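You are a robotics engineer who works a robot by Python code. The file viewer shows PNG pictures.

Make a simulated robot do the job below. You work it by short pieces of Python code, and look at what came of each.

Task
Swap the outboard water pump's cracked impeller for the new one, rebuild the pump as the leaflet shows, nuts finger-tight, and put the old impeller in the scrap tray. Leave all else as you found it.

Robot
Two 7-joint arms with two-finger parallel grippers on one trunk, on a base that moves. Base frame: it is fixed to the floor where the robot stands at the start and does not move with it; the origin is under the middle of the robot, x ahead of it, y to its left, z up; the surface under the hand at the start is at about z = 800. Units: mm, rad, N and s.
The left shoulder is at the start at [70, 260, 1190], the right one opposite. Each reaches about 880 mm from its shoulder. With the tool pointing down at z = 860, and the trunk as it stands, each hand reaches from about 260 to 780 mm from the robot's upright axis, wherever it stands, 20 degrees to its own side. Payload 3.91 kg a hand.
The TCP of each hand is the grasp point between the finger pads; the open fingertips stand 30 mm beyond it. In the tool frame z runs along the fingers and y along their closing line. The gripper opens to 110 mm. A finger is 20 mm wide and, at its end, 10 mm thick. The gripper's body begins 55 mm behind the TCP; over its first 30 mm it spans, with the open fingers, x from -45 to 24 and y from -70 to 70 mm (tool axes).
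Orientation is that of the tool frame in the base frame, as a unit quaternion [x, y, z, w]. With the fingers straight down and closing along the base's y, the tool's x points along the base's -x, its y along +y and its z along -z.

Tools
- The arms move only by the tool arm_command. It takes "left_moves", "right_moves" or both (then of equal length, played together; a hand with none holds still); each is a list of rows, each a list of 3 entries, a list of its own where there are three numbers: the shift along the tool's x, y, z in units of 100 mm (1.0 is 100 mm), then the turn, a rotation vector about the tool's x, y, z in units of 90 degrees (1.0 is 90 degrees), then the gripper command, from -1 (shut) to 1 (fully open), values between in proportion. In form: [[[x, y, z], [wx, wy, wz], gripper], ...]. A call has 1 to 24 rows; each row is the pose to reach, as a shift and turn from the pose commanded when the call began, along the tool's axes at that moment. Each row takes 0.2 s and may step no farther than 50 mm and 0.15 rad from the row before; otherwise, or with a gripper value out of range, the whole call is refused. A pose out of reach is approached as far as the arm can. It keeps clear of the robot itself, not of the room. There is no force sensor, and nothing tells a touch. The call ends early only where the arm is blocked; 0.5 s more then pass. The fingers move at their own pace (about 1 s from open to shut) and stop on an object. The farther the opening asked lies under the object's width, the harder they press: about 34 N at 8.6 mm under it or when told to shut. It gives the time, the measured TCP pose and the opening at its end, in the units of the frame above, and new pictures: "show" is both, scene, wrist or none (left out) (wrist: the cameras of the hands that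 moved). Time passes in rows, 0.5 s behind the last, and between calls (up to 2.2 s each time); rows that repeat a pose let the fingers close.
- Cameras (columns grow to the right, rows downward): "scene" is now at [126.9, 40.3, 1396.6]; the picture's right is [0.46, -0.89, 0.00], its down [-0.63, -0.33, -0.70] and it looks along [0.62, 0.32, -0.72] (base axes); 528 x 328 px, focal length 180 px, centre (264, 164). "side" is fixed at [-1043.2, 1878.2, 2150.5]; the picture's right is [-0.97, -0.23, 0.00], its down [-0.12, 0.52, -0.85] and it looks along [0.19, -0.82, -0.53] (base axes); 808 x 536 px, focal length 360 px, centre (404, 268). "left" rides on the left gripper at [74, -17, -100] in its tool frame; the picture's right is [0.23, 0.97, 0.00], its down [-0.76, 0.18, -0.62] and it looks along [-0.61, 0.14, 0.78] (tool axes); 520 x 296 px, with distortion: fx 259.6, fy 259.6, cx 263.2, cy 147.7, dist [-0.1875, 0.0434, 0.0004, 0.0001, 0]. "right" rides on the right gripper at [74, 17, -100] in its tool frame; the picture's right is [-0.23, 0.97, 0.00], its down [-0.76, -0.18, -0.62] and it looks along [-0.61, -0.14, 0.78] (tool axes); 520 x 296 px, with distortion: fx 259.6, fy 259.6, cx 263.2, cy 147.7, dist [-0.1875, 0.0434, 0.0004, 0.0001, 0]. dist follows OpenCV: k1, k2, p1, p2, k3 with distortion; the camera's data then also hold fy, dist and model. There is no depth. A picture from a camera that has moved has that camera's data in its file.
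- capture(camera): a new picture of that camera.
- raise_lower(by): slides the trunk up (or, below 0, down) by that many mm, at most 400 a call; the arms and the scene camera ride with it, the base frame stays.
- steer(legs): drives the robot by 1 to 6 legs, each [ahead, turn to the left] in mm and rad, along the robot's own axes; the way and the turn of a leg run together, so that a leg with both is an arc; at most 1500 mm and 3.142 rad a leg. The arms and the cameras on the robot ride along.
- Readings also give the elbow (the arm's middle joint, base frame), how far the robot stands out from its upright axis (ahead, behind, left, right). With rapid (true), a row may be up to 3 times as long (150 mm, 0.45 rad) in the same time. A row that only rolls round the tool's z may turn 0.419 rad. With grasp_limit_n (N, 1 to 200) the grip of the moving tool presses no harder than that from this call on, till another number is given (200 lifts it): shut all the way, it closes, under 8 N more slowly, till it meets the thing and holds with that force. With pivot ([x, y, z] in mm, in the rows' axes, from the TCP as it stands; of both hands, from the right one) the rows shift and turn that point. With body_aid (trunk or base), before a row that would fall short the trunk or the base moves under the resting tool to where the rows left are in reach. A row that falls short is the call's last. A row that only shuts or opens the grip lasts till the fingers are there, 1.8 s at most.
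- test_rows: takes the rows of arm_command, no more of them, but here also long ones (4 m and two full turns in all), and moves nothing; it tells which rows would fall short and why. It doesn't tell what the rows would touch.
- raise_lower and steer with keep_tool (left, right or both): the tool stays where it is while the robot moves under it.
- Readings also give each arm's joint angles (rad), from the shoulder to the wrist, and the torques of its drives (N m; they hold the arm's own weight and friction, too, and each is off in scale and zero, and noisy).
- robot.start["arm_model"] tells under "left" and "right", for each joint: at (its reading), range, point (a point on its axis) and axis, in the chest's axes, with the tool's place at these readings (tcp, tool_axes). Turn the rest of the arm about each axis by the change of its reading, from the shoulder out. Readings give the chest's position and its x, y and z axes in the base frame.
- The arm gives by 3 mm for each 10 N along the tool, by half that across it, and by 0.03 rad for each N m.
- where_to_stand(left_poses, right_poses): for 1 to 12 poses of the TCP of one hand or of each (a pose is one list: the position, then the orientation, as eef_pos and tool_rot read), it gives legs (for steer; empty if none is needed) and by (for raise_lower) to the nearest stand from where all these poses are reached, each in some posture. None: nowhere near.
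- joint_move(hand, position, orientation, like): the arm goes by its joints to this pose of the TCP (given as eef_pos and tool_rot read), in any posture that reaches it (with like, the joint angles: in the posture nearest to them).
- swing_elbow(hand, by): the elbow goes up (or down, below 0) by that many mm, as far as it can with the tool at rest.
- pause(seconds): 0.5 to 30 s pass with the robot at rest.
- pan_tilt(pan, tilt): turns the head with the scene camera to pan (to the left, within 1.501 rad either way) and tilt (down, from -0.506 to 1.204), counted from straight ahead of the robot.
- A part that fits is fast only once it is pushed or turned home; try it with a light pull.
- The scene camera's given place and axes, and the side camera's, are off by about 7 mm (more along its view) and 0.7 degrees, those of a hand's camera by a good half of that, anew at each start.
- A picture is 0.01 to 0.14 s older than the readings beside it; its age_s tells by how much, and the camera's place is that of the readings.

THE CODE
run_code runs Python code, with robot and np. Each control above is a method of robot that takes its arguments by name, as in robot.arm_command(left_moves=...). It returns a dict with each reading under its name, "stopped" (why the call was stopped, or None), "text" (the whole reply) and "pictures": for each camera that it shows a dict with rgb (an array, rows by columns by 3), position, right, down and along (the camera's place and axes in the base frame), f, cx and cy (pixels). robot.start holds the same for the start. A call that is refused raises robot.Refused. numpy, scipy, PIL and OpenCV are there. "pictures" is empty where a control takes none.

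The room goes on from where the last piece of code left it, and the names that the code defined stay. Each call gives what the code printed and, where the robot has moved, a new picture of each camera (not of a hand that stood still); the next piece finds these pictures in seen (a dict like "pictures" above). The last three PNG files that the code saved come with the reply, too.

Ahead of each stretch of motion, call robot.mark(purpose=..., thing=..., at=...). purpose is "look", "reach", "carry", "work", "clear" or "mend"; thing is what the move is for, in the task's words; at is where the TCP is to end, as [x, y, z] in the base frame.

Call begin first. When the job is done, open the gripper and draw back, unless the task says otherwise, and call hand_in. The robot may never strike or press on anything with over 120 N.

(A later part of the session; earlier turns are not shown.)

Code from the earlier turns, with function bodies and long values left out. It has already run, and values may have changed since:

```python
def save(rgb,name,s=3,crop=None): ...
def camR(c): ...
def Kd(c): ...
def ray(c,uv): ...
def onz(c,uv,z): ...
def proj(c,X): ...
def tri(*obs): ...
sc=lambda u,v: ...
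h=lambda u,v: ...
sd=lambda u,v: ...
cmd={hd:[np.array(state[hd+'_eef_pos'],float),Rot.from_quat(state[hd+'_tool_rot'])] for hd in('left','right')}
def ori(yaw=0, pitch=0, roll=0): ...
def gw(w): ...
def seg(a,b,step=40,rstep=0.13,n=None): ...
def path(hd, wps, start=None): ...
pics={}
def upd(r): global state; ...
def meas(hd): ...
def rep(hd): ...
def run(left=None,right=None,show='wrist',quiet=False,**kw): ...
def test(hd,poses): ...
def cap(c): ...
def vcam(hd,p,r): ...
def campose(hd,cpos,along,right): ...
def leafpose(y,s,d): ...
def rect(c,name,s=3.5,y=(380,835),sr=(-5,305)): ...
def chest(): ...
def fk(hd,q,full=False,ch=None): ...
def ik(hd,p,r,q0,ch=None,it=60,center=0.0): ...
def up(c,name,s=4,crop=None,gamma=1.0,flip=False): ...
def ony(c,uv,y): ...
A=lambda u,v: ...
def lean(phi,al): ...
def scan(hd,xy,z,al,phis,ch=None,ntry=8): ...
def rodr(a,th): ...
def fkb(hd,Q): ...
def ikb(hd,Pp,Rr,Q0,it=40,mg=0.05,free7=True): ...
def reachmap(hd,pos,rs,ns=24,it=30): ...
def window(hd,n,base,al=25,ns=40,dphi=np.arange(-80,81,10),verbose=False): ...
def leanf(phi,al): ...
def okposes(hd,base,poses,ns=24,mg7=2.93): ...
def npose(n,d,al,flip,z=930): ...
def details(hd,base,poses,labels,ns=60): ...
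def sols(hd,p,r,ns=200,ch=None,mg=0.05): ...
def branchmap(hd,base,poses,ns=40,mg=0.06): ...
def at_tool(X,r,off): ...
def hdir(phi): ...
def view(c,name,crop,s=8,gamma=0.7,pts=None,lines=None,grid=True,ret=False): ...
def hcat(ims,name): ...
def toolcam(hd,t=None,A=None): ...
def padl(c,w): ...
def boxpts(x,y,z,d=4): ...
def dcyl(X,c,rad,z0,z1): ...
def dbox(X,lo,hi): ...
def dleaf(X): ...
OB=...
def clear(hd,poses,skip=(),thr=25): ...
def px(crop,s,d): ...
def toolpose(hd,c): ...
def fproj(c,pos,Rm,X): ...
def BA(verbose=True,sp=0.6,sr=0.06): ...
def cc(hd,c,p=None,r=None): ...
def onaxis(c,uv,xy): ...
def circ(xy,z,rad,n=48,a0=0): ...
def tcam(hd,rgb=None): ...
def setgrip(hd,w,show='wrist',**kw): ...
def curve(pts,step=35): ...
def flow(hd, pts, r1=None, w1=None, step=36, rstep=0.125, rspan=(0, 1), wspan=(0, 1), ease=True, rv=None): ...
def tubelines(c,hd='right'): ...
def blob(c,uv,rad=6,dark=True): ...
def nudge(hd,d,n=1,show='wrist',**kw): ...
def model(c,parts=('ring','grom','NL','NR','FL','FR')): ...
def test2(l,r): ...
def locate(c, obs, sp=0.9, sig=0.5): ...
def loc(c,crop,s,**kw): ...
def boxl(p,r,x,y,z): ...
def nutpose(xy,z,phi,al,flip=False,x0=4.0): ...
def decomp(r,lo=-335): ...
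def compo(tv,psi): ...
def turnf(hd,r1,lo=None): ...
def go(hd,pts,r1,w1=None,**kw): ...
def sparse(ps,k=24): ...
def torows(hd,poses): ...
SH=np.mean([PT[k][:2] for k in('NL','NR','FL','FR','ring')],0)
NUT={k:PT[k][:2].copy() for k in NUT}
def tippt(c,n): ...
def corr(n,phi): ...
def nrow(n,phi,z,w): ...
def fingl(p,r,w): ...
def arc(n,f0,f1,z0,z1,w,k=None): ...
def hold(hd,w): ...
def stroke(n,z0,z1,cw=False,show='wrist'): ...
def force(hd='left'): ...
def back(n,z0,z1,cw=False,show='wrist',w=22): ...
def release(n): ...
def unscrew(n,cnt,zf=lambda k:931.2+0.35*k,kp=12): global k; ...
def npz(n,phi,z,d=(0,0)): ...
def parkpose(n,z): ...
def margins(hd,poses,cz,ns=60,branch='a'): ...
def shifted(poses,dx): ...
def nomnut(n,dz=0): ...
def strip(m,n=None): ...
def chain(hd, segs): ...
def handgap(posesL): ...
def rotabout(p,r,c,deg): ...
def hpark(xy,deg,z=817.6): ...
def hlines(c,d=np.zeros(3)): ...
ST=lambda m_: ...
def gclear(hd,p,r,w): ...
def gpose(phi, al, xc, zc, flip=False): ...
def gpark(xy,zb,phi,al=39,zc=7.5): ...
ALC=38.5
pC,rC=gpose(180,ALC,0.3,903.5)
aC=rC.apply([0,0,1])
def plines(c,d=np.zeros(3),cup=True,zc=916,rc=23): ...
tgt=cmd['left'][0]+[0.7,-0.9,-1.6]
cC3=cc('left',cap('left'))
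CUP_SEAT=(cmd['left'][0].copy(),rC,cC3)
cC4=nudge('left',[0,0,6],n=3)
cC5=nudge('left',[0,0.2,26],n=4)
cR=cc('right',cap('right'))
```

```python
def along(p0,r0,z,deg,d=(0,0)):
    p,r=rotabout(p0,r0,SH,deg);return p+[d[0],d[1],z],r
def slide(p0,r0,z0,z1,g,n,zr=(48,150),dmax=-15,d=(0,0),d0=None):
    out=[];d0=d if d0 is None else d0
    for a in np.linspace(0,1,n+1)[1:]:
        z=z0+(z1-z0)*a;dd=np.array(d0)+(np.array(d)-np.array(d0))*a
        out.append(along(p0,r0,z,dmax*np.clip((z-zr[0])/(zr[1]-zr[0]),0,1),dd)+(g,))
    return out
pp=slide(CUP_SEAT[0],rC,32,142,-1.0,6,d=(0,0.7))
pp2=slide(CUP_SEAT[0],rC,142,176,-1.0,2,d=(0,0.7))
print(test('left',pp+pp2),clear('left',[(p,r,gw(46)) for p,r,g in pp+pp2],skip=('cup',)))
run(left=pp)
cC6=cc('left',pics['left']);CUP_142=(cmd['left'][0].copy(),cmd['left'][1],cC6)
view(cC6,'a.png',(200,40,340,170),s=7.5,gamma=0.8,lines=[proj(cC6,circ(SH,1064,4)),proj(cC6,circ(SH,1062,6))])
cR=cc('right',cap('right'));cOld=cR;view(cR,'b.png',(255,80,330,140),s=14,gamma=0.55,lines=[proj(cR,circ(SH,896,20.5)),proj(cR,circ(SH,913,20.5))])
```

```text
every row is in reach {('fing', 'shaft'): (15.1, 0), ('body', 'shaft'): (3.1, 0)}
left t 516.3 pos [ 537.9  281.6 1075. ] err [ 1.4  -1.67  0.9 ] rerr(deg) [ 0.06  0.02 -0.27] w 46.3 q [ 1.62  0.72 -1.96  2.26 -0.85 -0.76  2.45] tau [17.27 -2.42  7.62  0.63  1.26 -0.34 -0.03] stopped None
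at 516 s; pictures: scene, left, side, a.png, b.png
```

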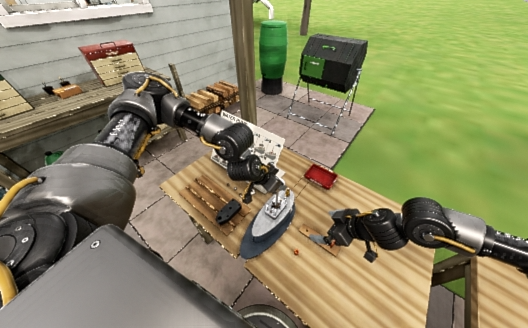

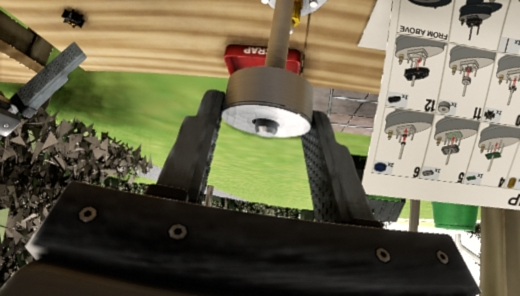

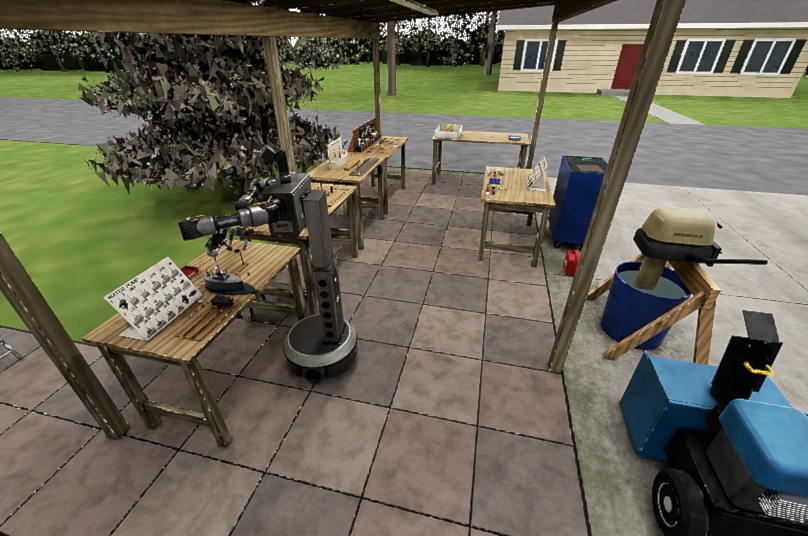

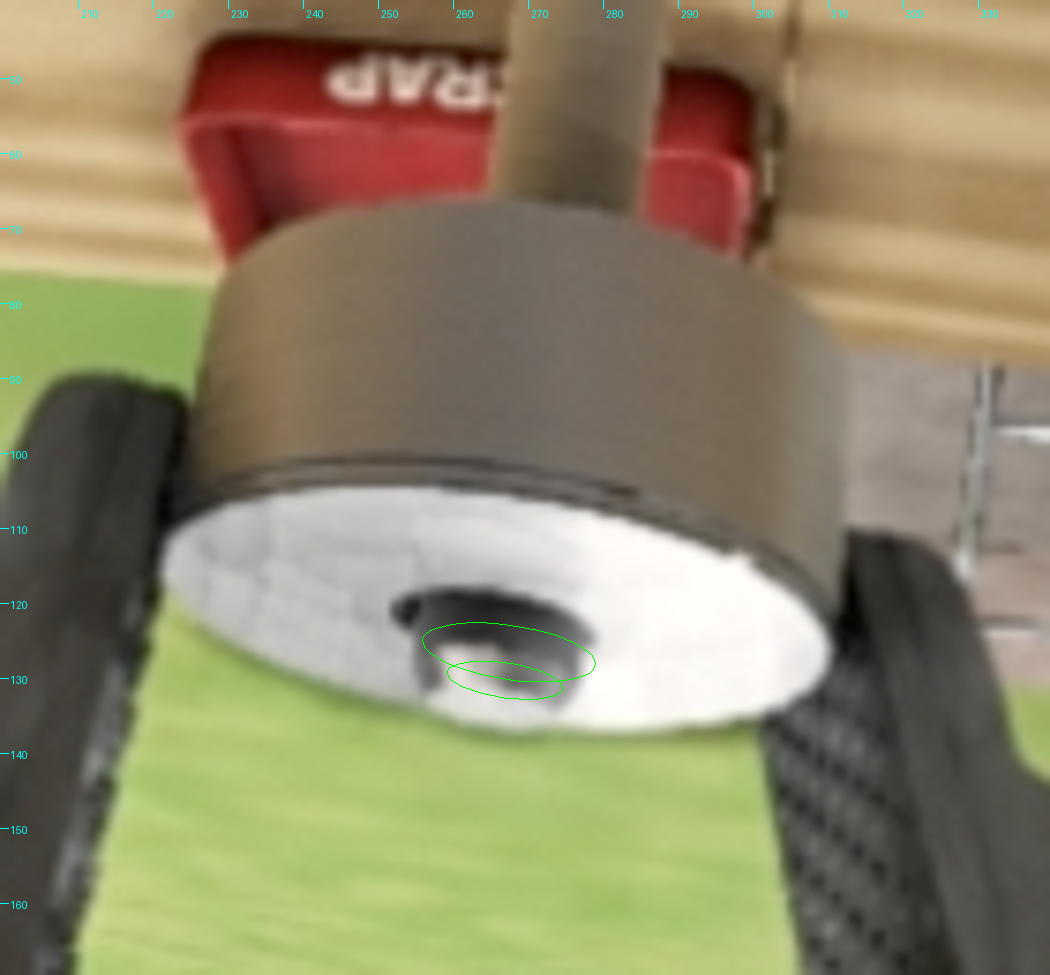

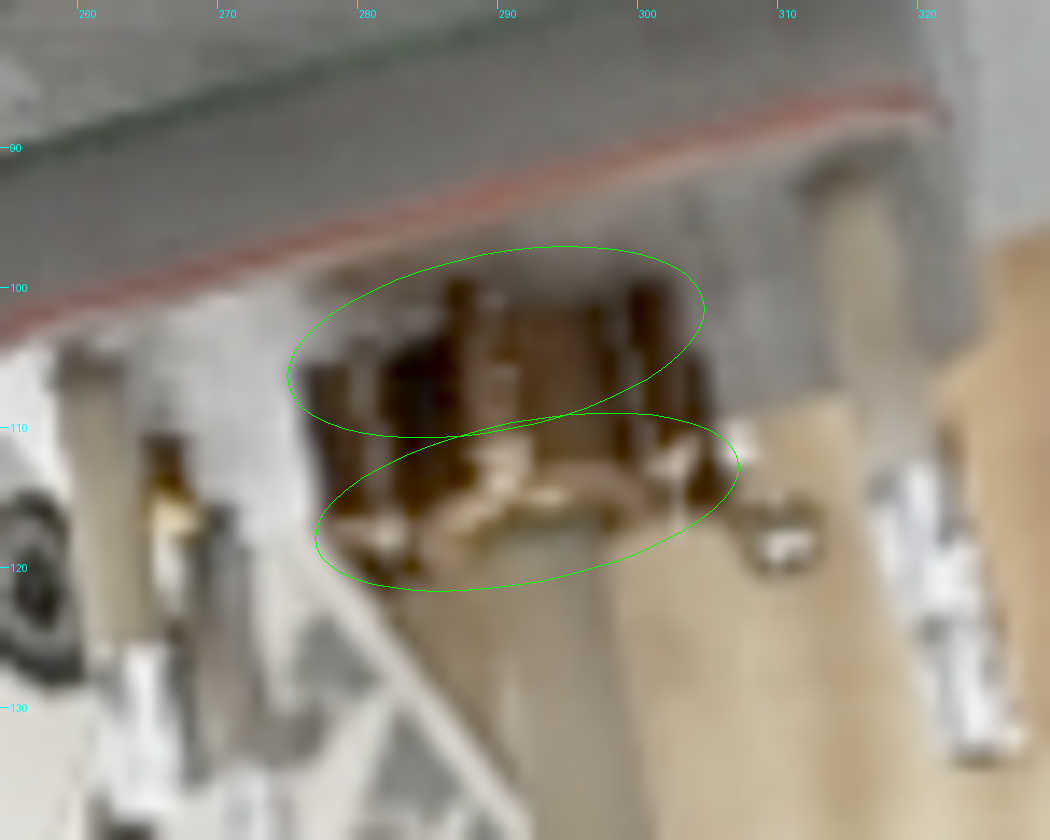

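```python
CPARK=np.array([558,658,799.0])
pCp=CUP_SEAT[0]+CPARK-np.r_[SH[:2],896]
pp2=slide(CUP_SEAT[0],rC,142,177,-1.0,2,d=(0,0.7));CUP_TOP=pp2[-1]
sv=cmd['left'];cmd['left']=[pp2[-1][0],pp2[-1][1]]
p2=chain('left',[([pp2[-1][0]+[-12,70,0],[522,560,960],pCp+[0,0,50],pCp+[0,0,6]],rC,dict(rspan=(0.2,0.7)))])
cmd['left']=sv
cl=clear('left',[(p,r,gw(52)) for p,r,g in p2[2:]+[(pCp,rC,0)]],skip=('cup',));t=test('left',sparse(pp2+p2));print(len(p2),t,cl)
assert 'every row' in t and min(v[0] for v in cl.values())>5
robot.mark(purpose='carry',thing='pump cup (liner)',at=[float(v) for v in pCp])
run(left=pp2+[pp2[-1]]+p2)
cC7=cc('left',pics['left']);print(cC7['tp']-cC3['tp']+np.r_[SH[:2],896])
view(cC7,'a.png',(130,0,390,200),s=4,gamma=0.8,grid=False)
```

```text
15 every row is in reach {('fing', 'table'): (6.4, 13)}
left t 520.9 pos [547.6 655.4 841.7] err [-0.35 -3.8   0.6 ] rerr(deg) [-0.11  0.22 -0.04] w 46.3 q [ 1.03  0.97 -2.03  1.04  0.04  0.08  1.69] tau [15.64  7.76  5.59 -2.21  1.56  0.27 -0.03] stopped None
[556.87 654.46 805.33]
at 521 s; pictures: scene, left, side, a.png
```

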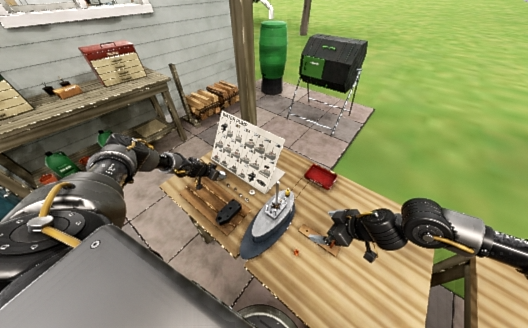

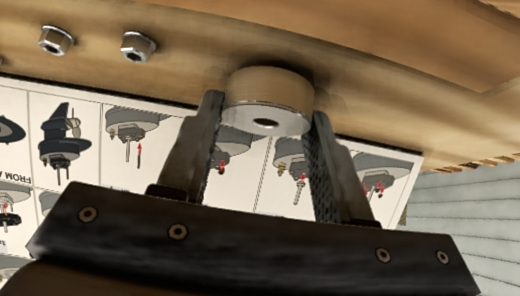

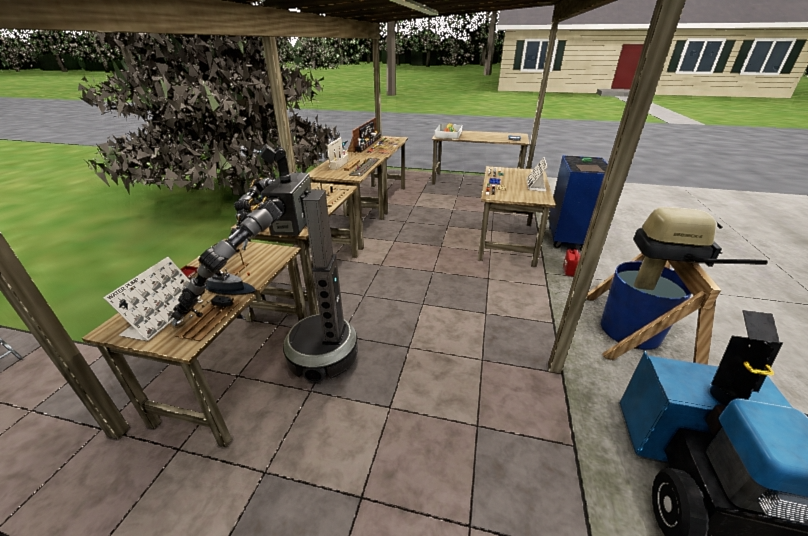

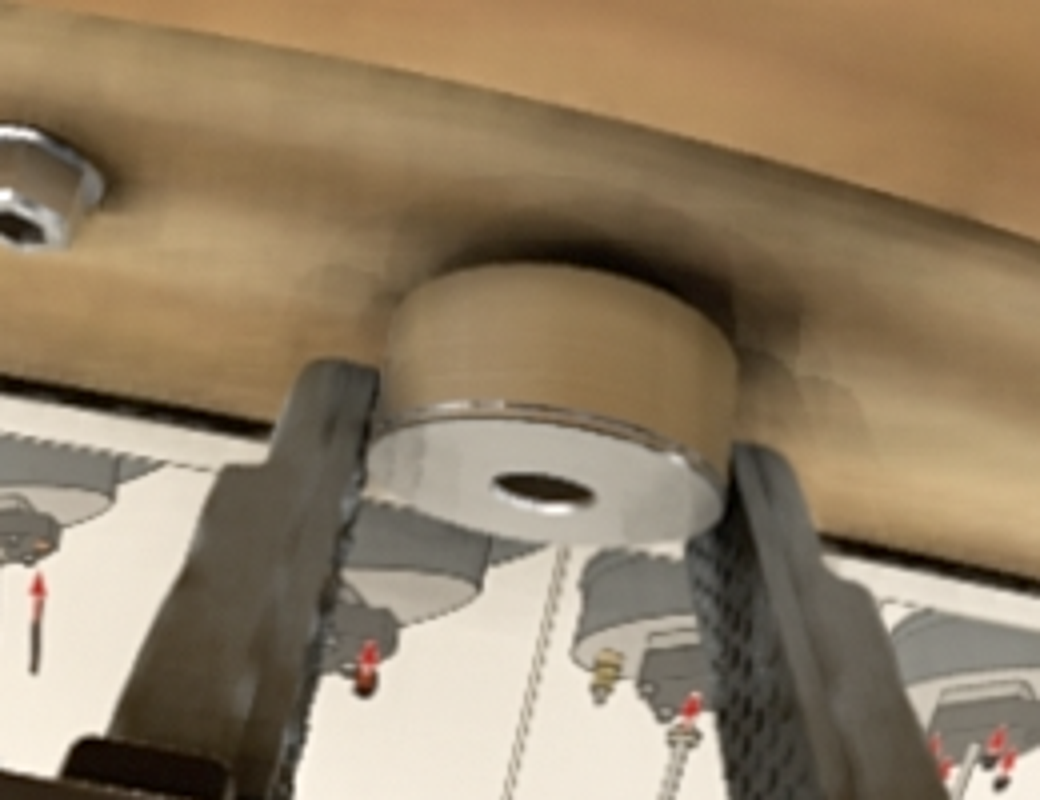

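```python
run(left=path('left',[dict(p=pCp+[0,0,1],n=1),dict(p=pCp+[0,0,-1.0],n=2)]))
cC8=cc('left',pics['left']);print(cC8['tp']-cC3['tp']+np.r_[SH[:2],896])
view(cC8,'a.png',(190,30,350,160),s=6,gamma=0.8,grid=False)
```

```text
left t 521.6 pos [548.1 657.3 836.2] err [ 0.15 -1.9   2.1 ] rerr(deg) [ 0.07 -0.04  0.15] w 46.3 q [ 1.02  0.95 -2.02  1.01  0.05  0.09  1.69] tau [12.96  7.4   4.44 -2.06  0.95  0.29 -0.05] stopped None
[558.35 656.73 800.75]
at 522 s; pictures: scene, left, side, a.png
```

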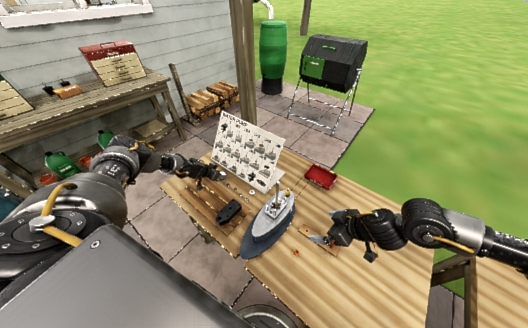

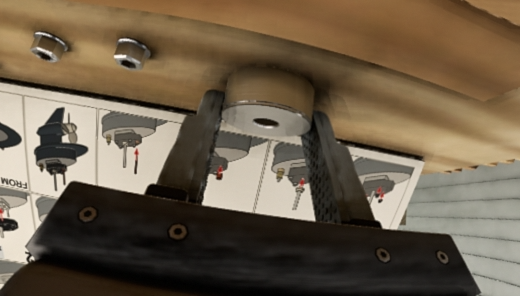

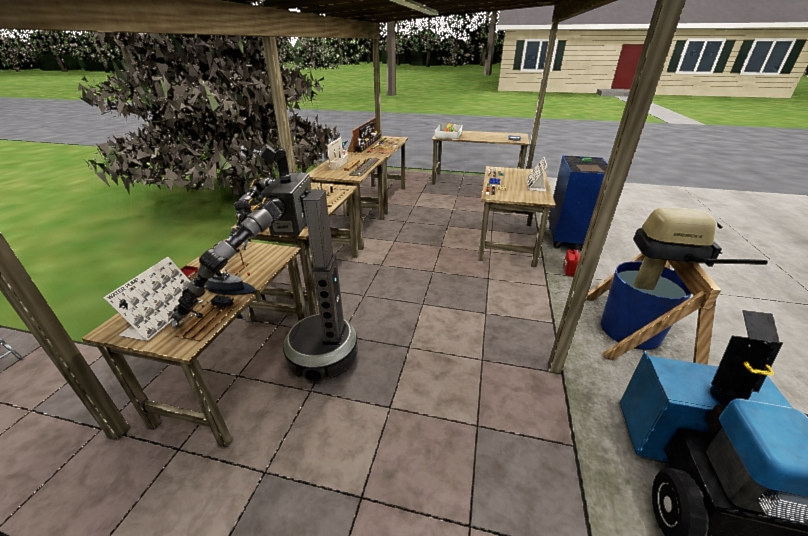

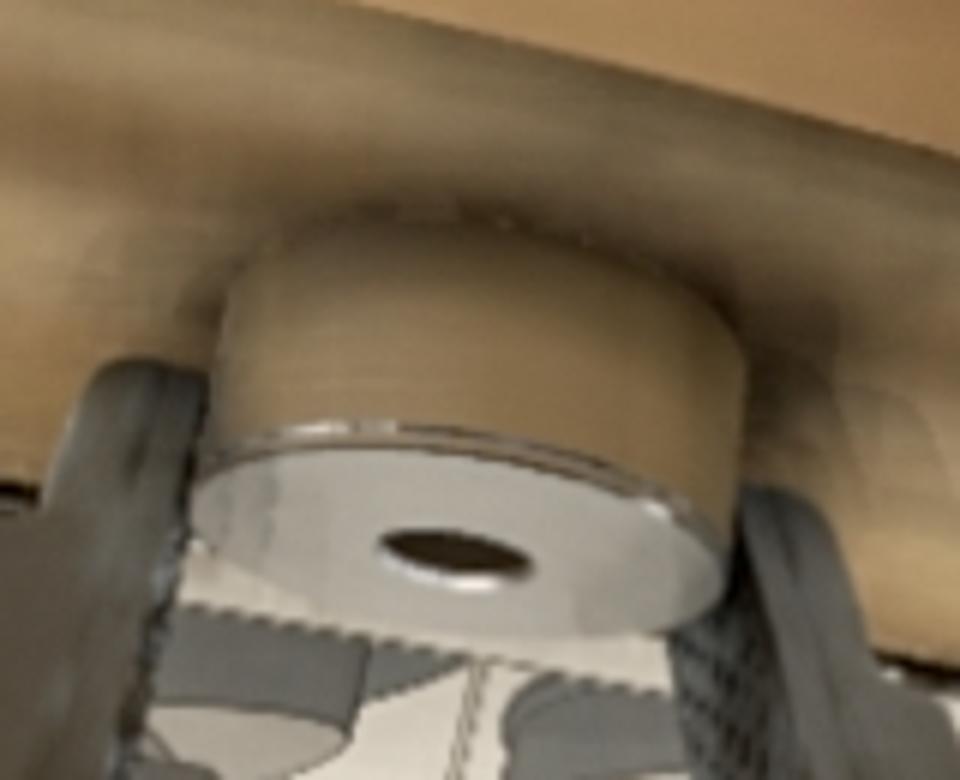

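```python
robot.mark(purpose='clear',thing='pump cup (liner)',at=[float(v) for v in pCp+[-25,0,60]])
run(left=[(pCp+[0,0,0.2],rC,-1.0),(pCp+[0,0,0.2],rC,gw(56))])
cC9=cc('left',cap('left'));CUP_PARK=(cmd['left'][0].copy(),rC,cC8,cC9)
OB['cupP']=lambda X:dcyl(X,[558.3,656.7],23.2,795,820.5)
hcat([view(c,'',(200,40,340,160),s=4,grid=False,ret=True) for c in(cC8,cC9)],'a.png')
for uv in((266.5,18.5),(302,27),(310,49),(252,35)):
    X=onz(cC5,uv,896.3);d=X[:2]-SH[:2];print(uv,X,np.hypot(*d),np.degrees(np.arctan2(d[1],d[0])))
for uv in((287.5,99.3),(301,99.3),(276.3,106),(304.5,104.5)):
    X=onz(cOld,uv,896.3);d=X[:2]-SH[:2];print(uv,X,np.hypot(*d),np.degrees(np.arctan2(d[1],d[0])))
```

```text
left t 522.3 pos [548.4 656.9 835.1] err [ 0.45 -2.3  -0.2 ] rerr(deg) [ 0.18 -0.04  0.18] w 55.9 q [ 1.02  0.95 -2.02  1.01  0.05  0.09  1.69] tau [14.55  7.99  5.16 -2.22  1.64  0.29 -0.04] stopped None
(266.5, 18.5) [529.41 268.65 896.3 ] 19.53211438015366 -147.9776128208273
(302, 27) [529.24 288.19 896.3 ] 19.079418596632287 151.2271715514887
(310, 49) [546.46 298.76 896.3 ] 19.764696439447 88.58304343048519
(252, 35) [546.17 263.14 896.3 ] 15.871895786932411 -89.27655578780166
(287.5, 99.3) [545.63 261.49 896.3 ] 17.513982138384275 -91.1041633116225
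(301, 99.3) [529.34 271.67 896.3 ] 18.17654704799774 -156.18310172118115
(276.3, 106) [563.79 272.82 896.3 ] 18.861814201648553 -19.154623929953736
(304.5, 104.5) [527.55 290.92 896.3 ] 21.93353382511111 147.09675493066996
at 522 s; pictures: scene, left, side, a.png
```

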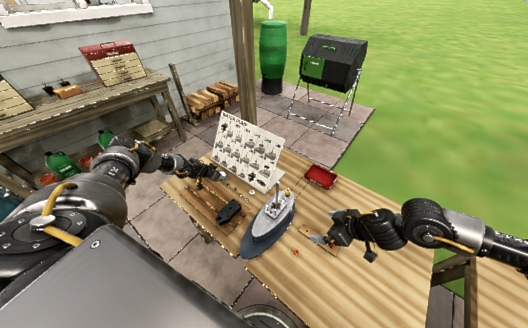

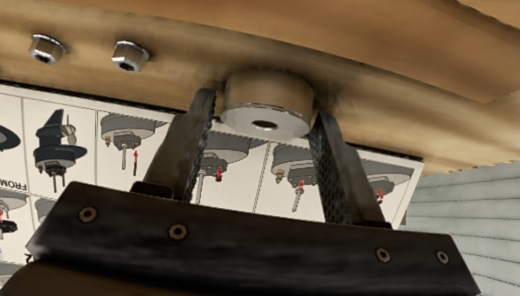

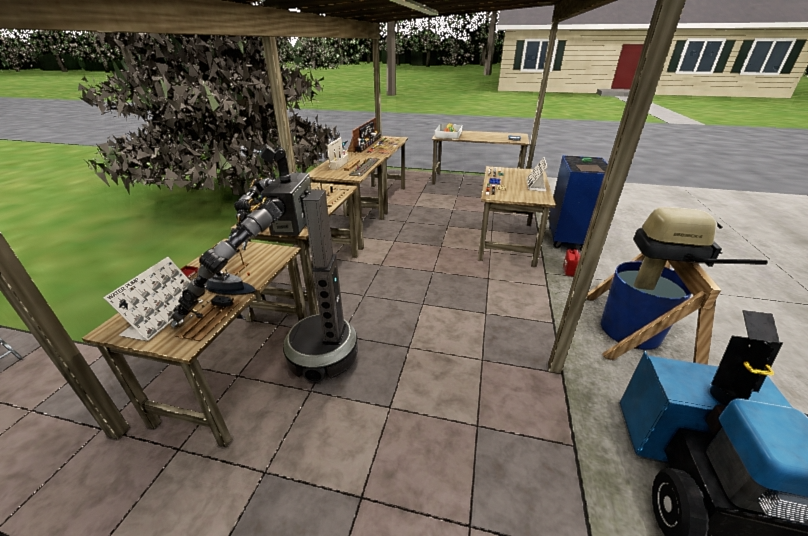

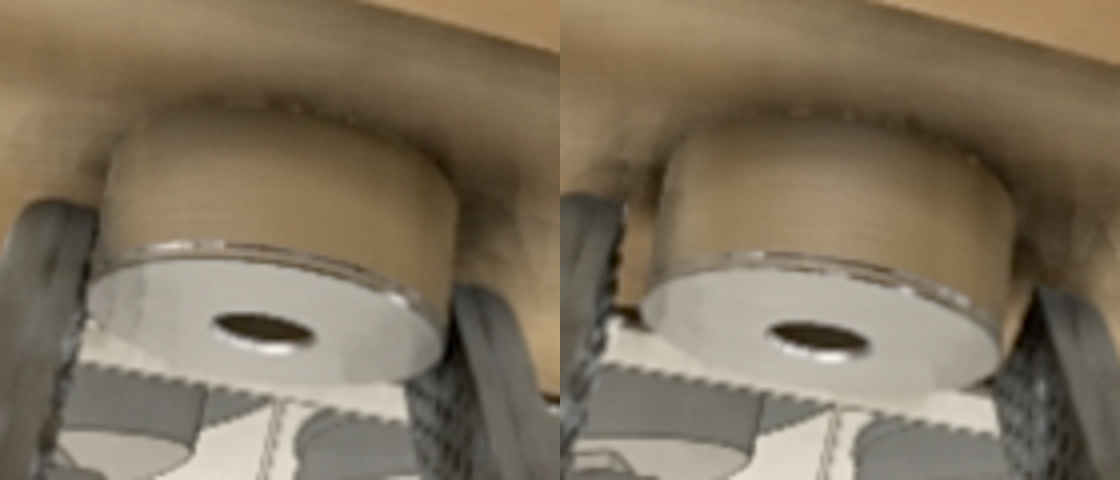

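```python
OB['cup']=lambda X:dcyl(X,SH,19.7,896,913)
pI,rI=gpose(180,ALC,0.6,902.8)
preI=pI-aC*38+[0,0,8]
p0=cmd['left'][0]
pp=chain('left',[([p0+[-14,0,45],[480,430,990],[470,284,1002],preI+[0,1.8,0]],rI,dict(w=50,wspan=(0.3,0.8)))])
cl=clear('left',pp[1:]);t=test('left',sparse(pp));print(len(pp),t,cl)
assert 'every row' in t and min(v[0] for v in cl.values())>4
robot.mark(purpose='reach',thing='old impeller',at=[float(v) for v in pI])
run(left=pp)
cI5=cc('left',pics['left']);print(cI5['tp']-preI)
view(cI5,'a.png',(215,10,335,120),s=9,gamma=0.5,lines=plines(cI5,zc=913,rc=19.5))
```

```text
15 every row is in reach {('fing', 'shaft'): (18.4, 13), ('fing', 'sNL'): (9.3, 13), ('fing', 'sNR'): (8.1, 13)}
left t 526.5 pos [509.7 281.3 970.9] err [-2.36  0.49  0.66] rerr(deg) [ 0.04 -0.04 -0.11] w 51.0 q [ 1.41  0.6  -2.11  2.16 -0.75 -1.08  2.63] tau [16.3   0.47  6.39  2.05  0.76 -0.26 -0.06] stopped None
[-2.05  2.33  1.13]
at 526 s; pictures: scene, left, side, a.png
```

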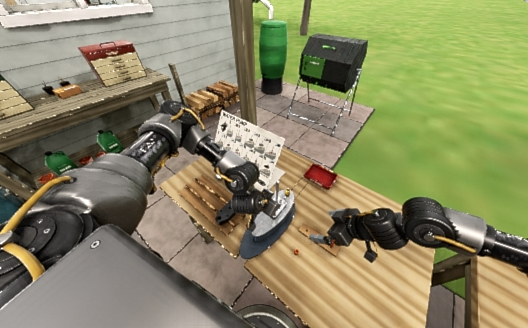

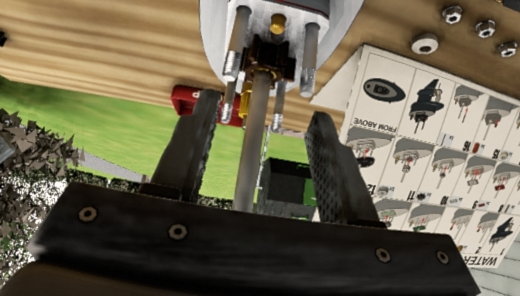

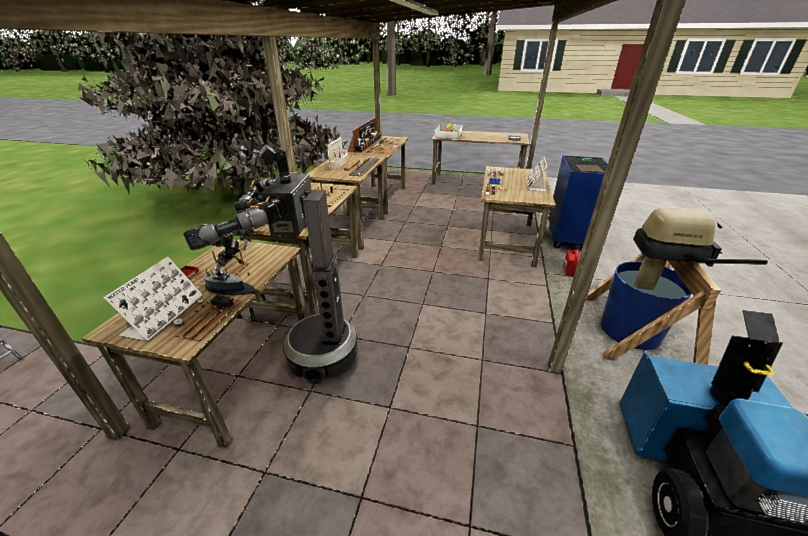

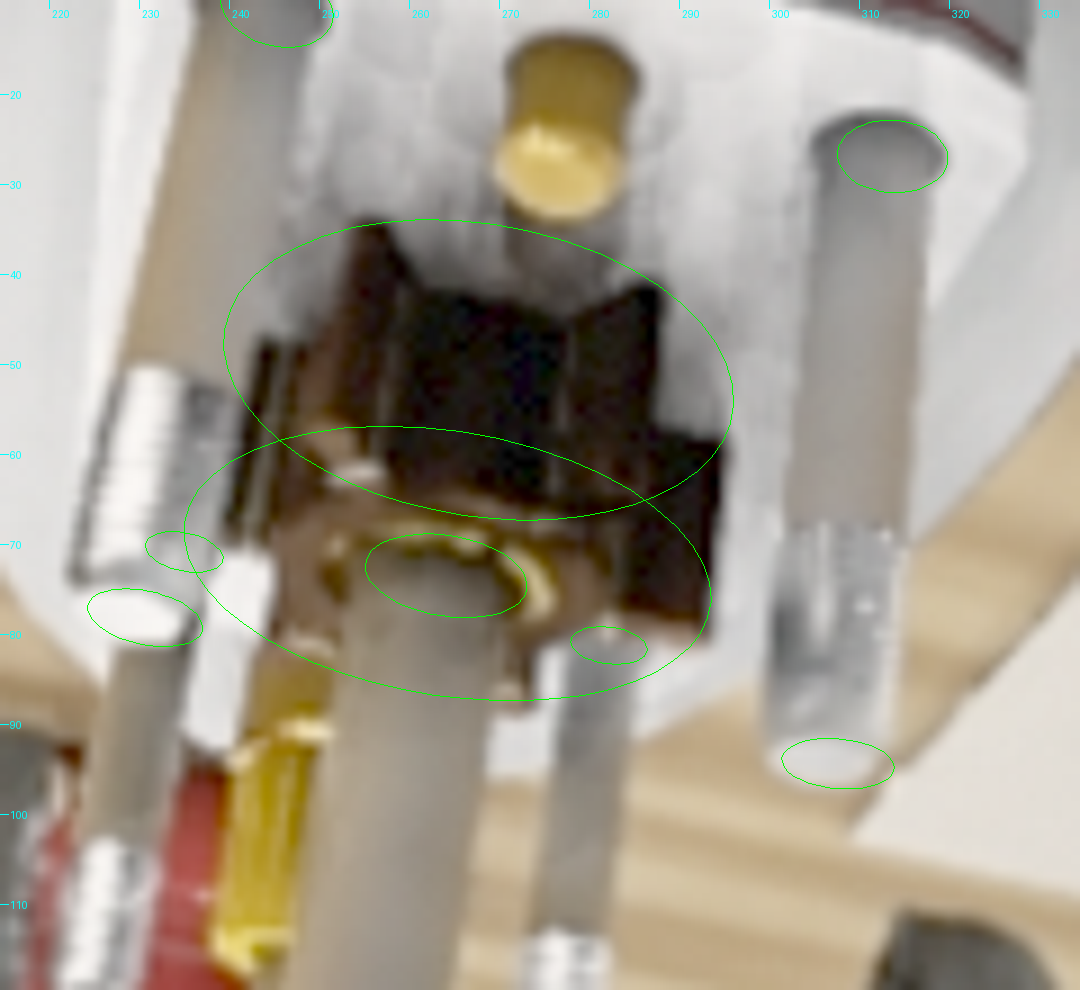

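```python
corI=np.array([0.6,0.4,-0.6])
run(left=path('left',[dict(p=pI+corI-aC*14+[0,0,2],n=2),dict(p=pI+corI,n=3,w=48)]))
cI6=cc('left',pics['left']);print(cI6['tp']-pI)
view(cI6,'a.png',(200,30,340,170),s=7.5,gamma=0.5,lines=plines(cI6,zc=913,rc=19.5))
```

```text
left t 528.5 pos [538.2 278.3 932.4] err [ 1.88 -1.11  0.5 ] rerr(deg) [ 0.04 -0.04 -0.11] w 48.0 q [ 1.33  0.58 -2.14  1.99 -0.5  -1.03  2.38] tau [16.96 -0.22  6.66  1.64  0.85 -0.1  -0.03] stopped None
[ 2.08 -1.07 -0.51]
at 529 s; pictures: scene, left, side, a.png
```

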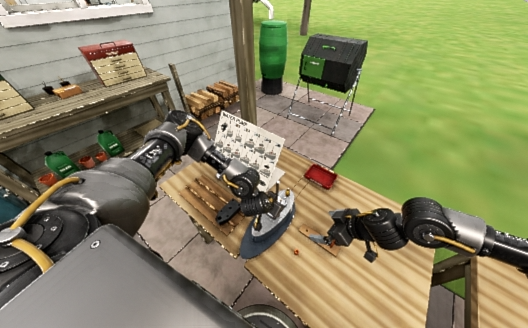

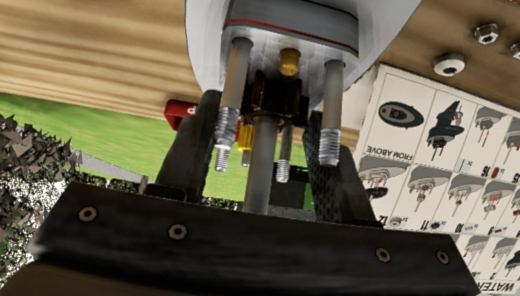

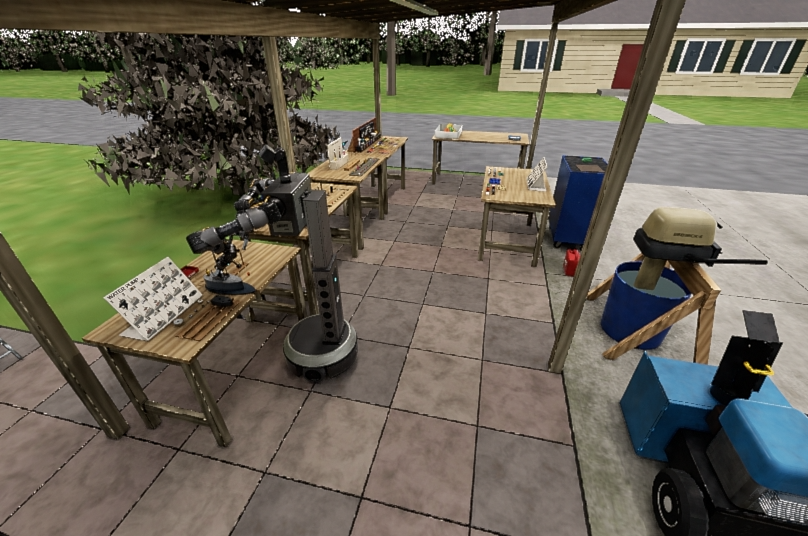

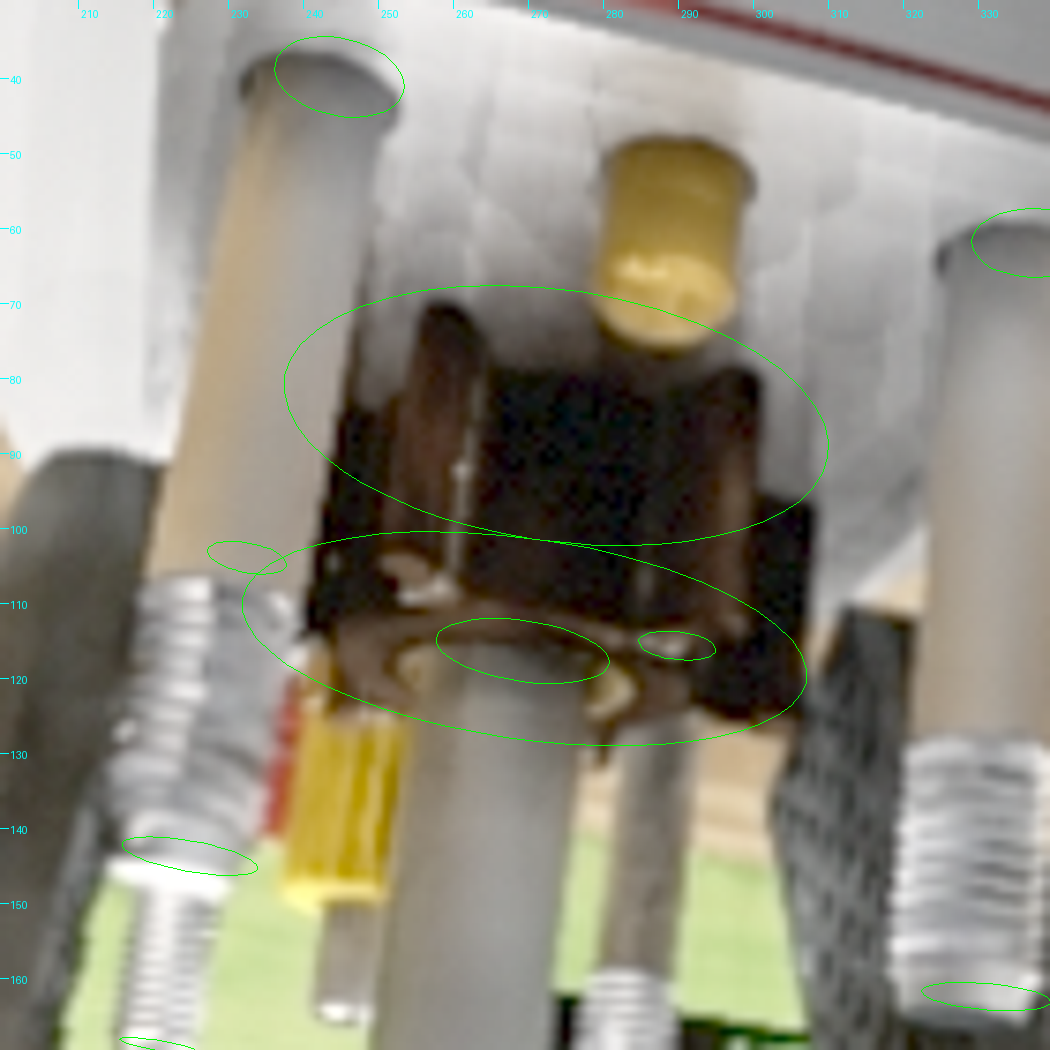

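```python
f75=lambda x,y:(200+x/7.5-0.5,30+y/7.5-0.5)
cI6b=locate(cI6,[(np.r_[NUT['NR'][:2],939.4],f75(172,877)),(np.r_[NUT['NL'][:2],939.4],f75(968,1010)),(np.r_[NUT['NR'][:2],896],f75(320,98))])
e=cI6b['tp']-pI;print(e)
tgt=cmd['left'][0]+np.array([-0.6*e[0],-0.6*e[1]+0.4,-0.5*e[2]])
run(left=path('left',[dict(p=tgt,n=1)])+[(tgt,rI,-1.0)])
cI7=cc('left',cap('left'));print(cI7['tp']-pI)
view(cI7,'a.png',(200,30,340,170),s=7.5,gamma=0.5,lines=plines(cI7,zc=914,rc=19.5))
cR=cc('right',cap('right'));view(cR,'b.png',(240,70,360,190),s=8,gamma=0.6)
```

```text
locate [-0.71  0.68 -0.85] res [-0.  -0.3 -0.2  0.5  0.4 -0.3]
[ 1.37 -0.39 -1.36]
left t 529.7 pos [537.1 277.6 931.9] err [ 1.6  -2.44 -0.68] rerr(deg) [ 0.29 -0.04  0.22] w 41.4 q [ 1.33  0.58 -2.13  2.   -0.51 -1.04  2.39] tau [15.54 -1.05  6.16  2.91  0.89  0.28 -0.02] stopped None
[ 0.76 -0.97 -0.5 ]
at 530 s; pictures: scene, left, side, a.png, b.png
```

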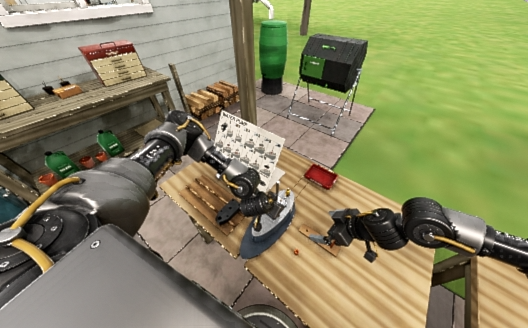

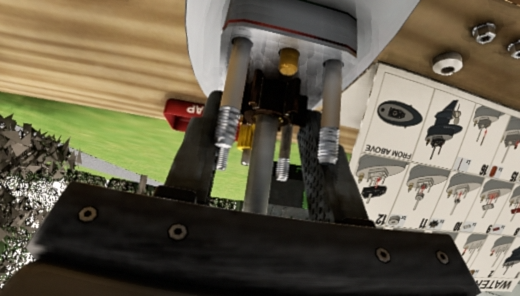

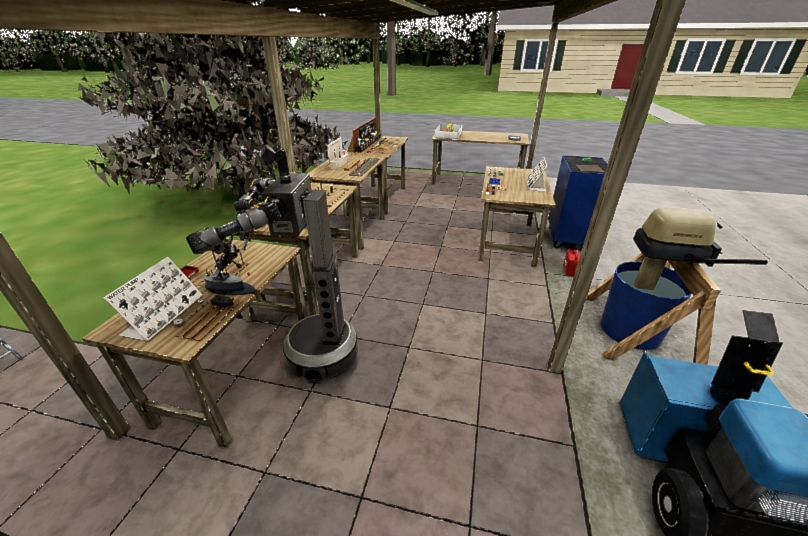

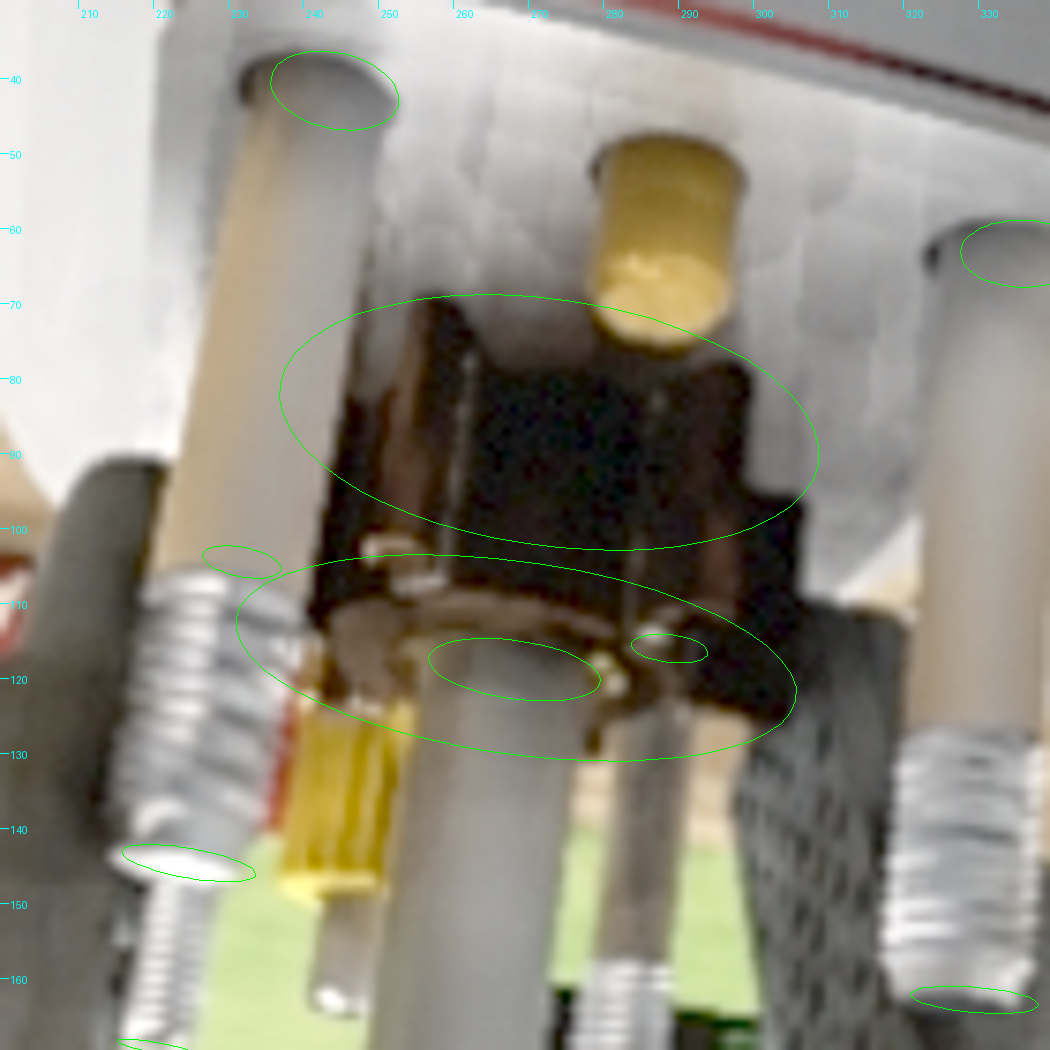

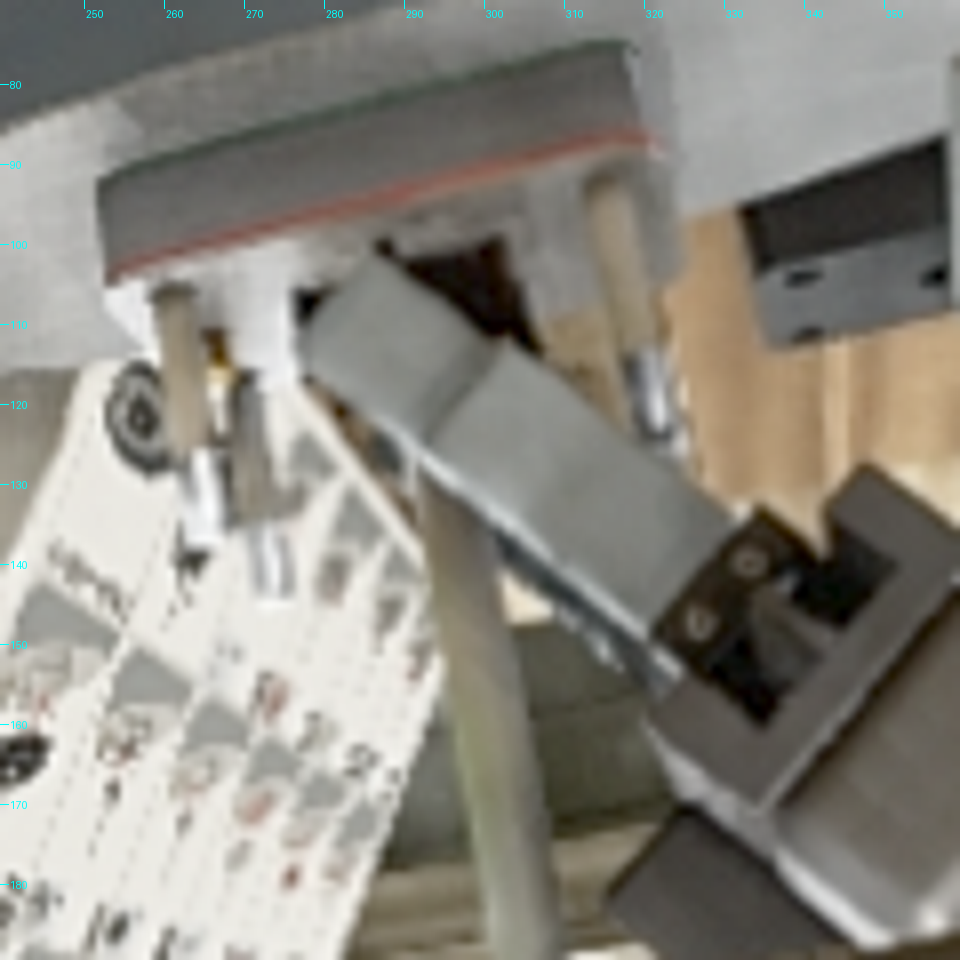

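```python
IMP_SEAT=(cmd['left'][0].copy(),rI,cI7)
robot.mark(purpose='work',thing='old impeller',at=[float(v) for v in IMP_SEAT[0]+[0,0,176]])
cI8=nudge('left',[0,-0.5,6],n=3);print(cI8['tp']-cI7['tp'])
view(cI8,'a.png',(200,30,340,170),s=7.5,gamma=0.5,lines=plines(cI8,cup=False))
```

```text
left t 530.6 pos [535.6 279.  935.7] err [ 0.1  -0.54 -2.88] rerr(deg) [ 0.5  -0.04  0.3 ] w 41.4 q [ 1.34  0.58 -2.12  2.01 -0.55 -1.04  2.42] tau [17.83 -1.03  7.82  3.09  1.23  0.01 -0.02] stopped None
[-0.85  0.6   4.71]
at 531 s; pictures: scene, left, side, a.png
```

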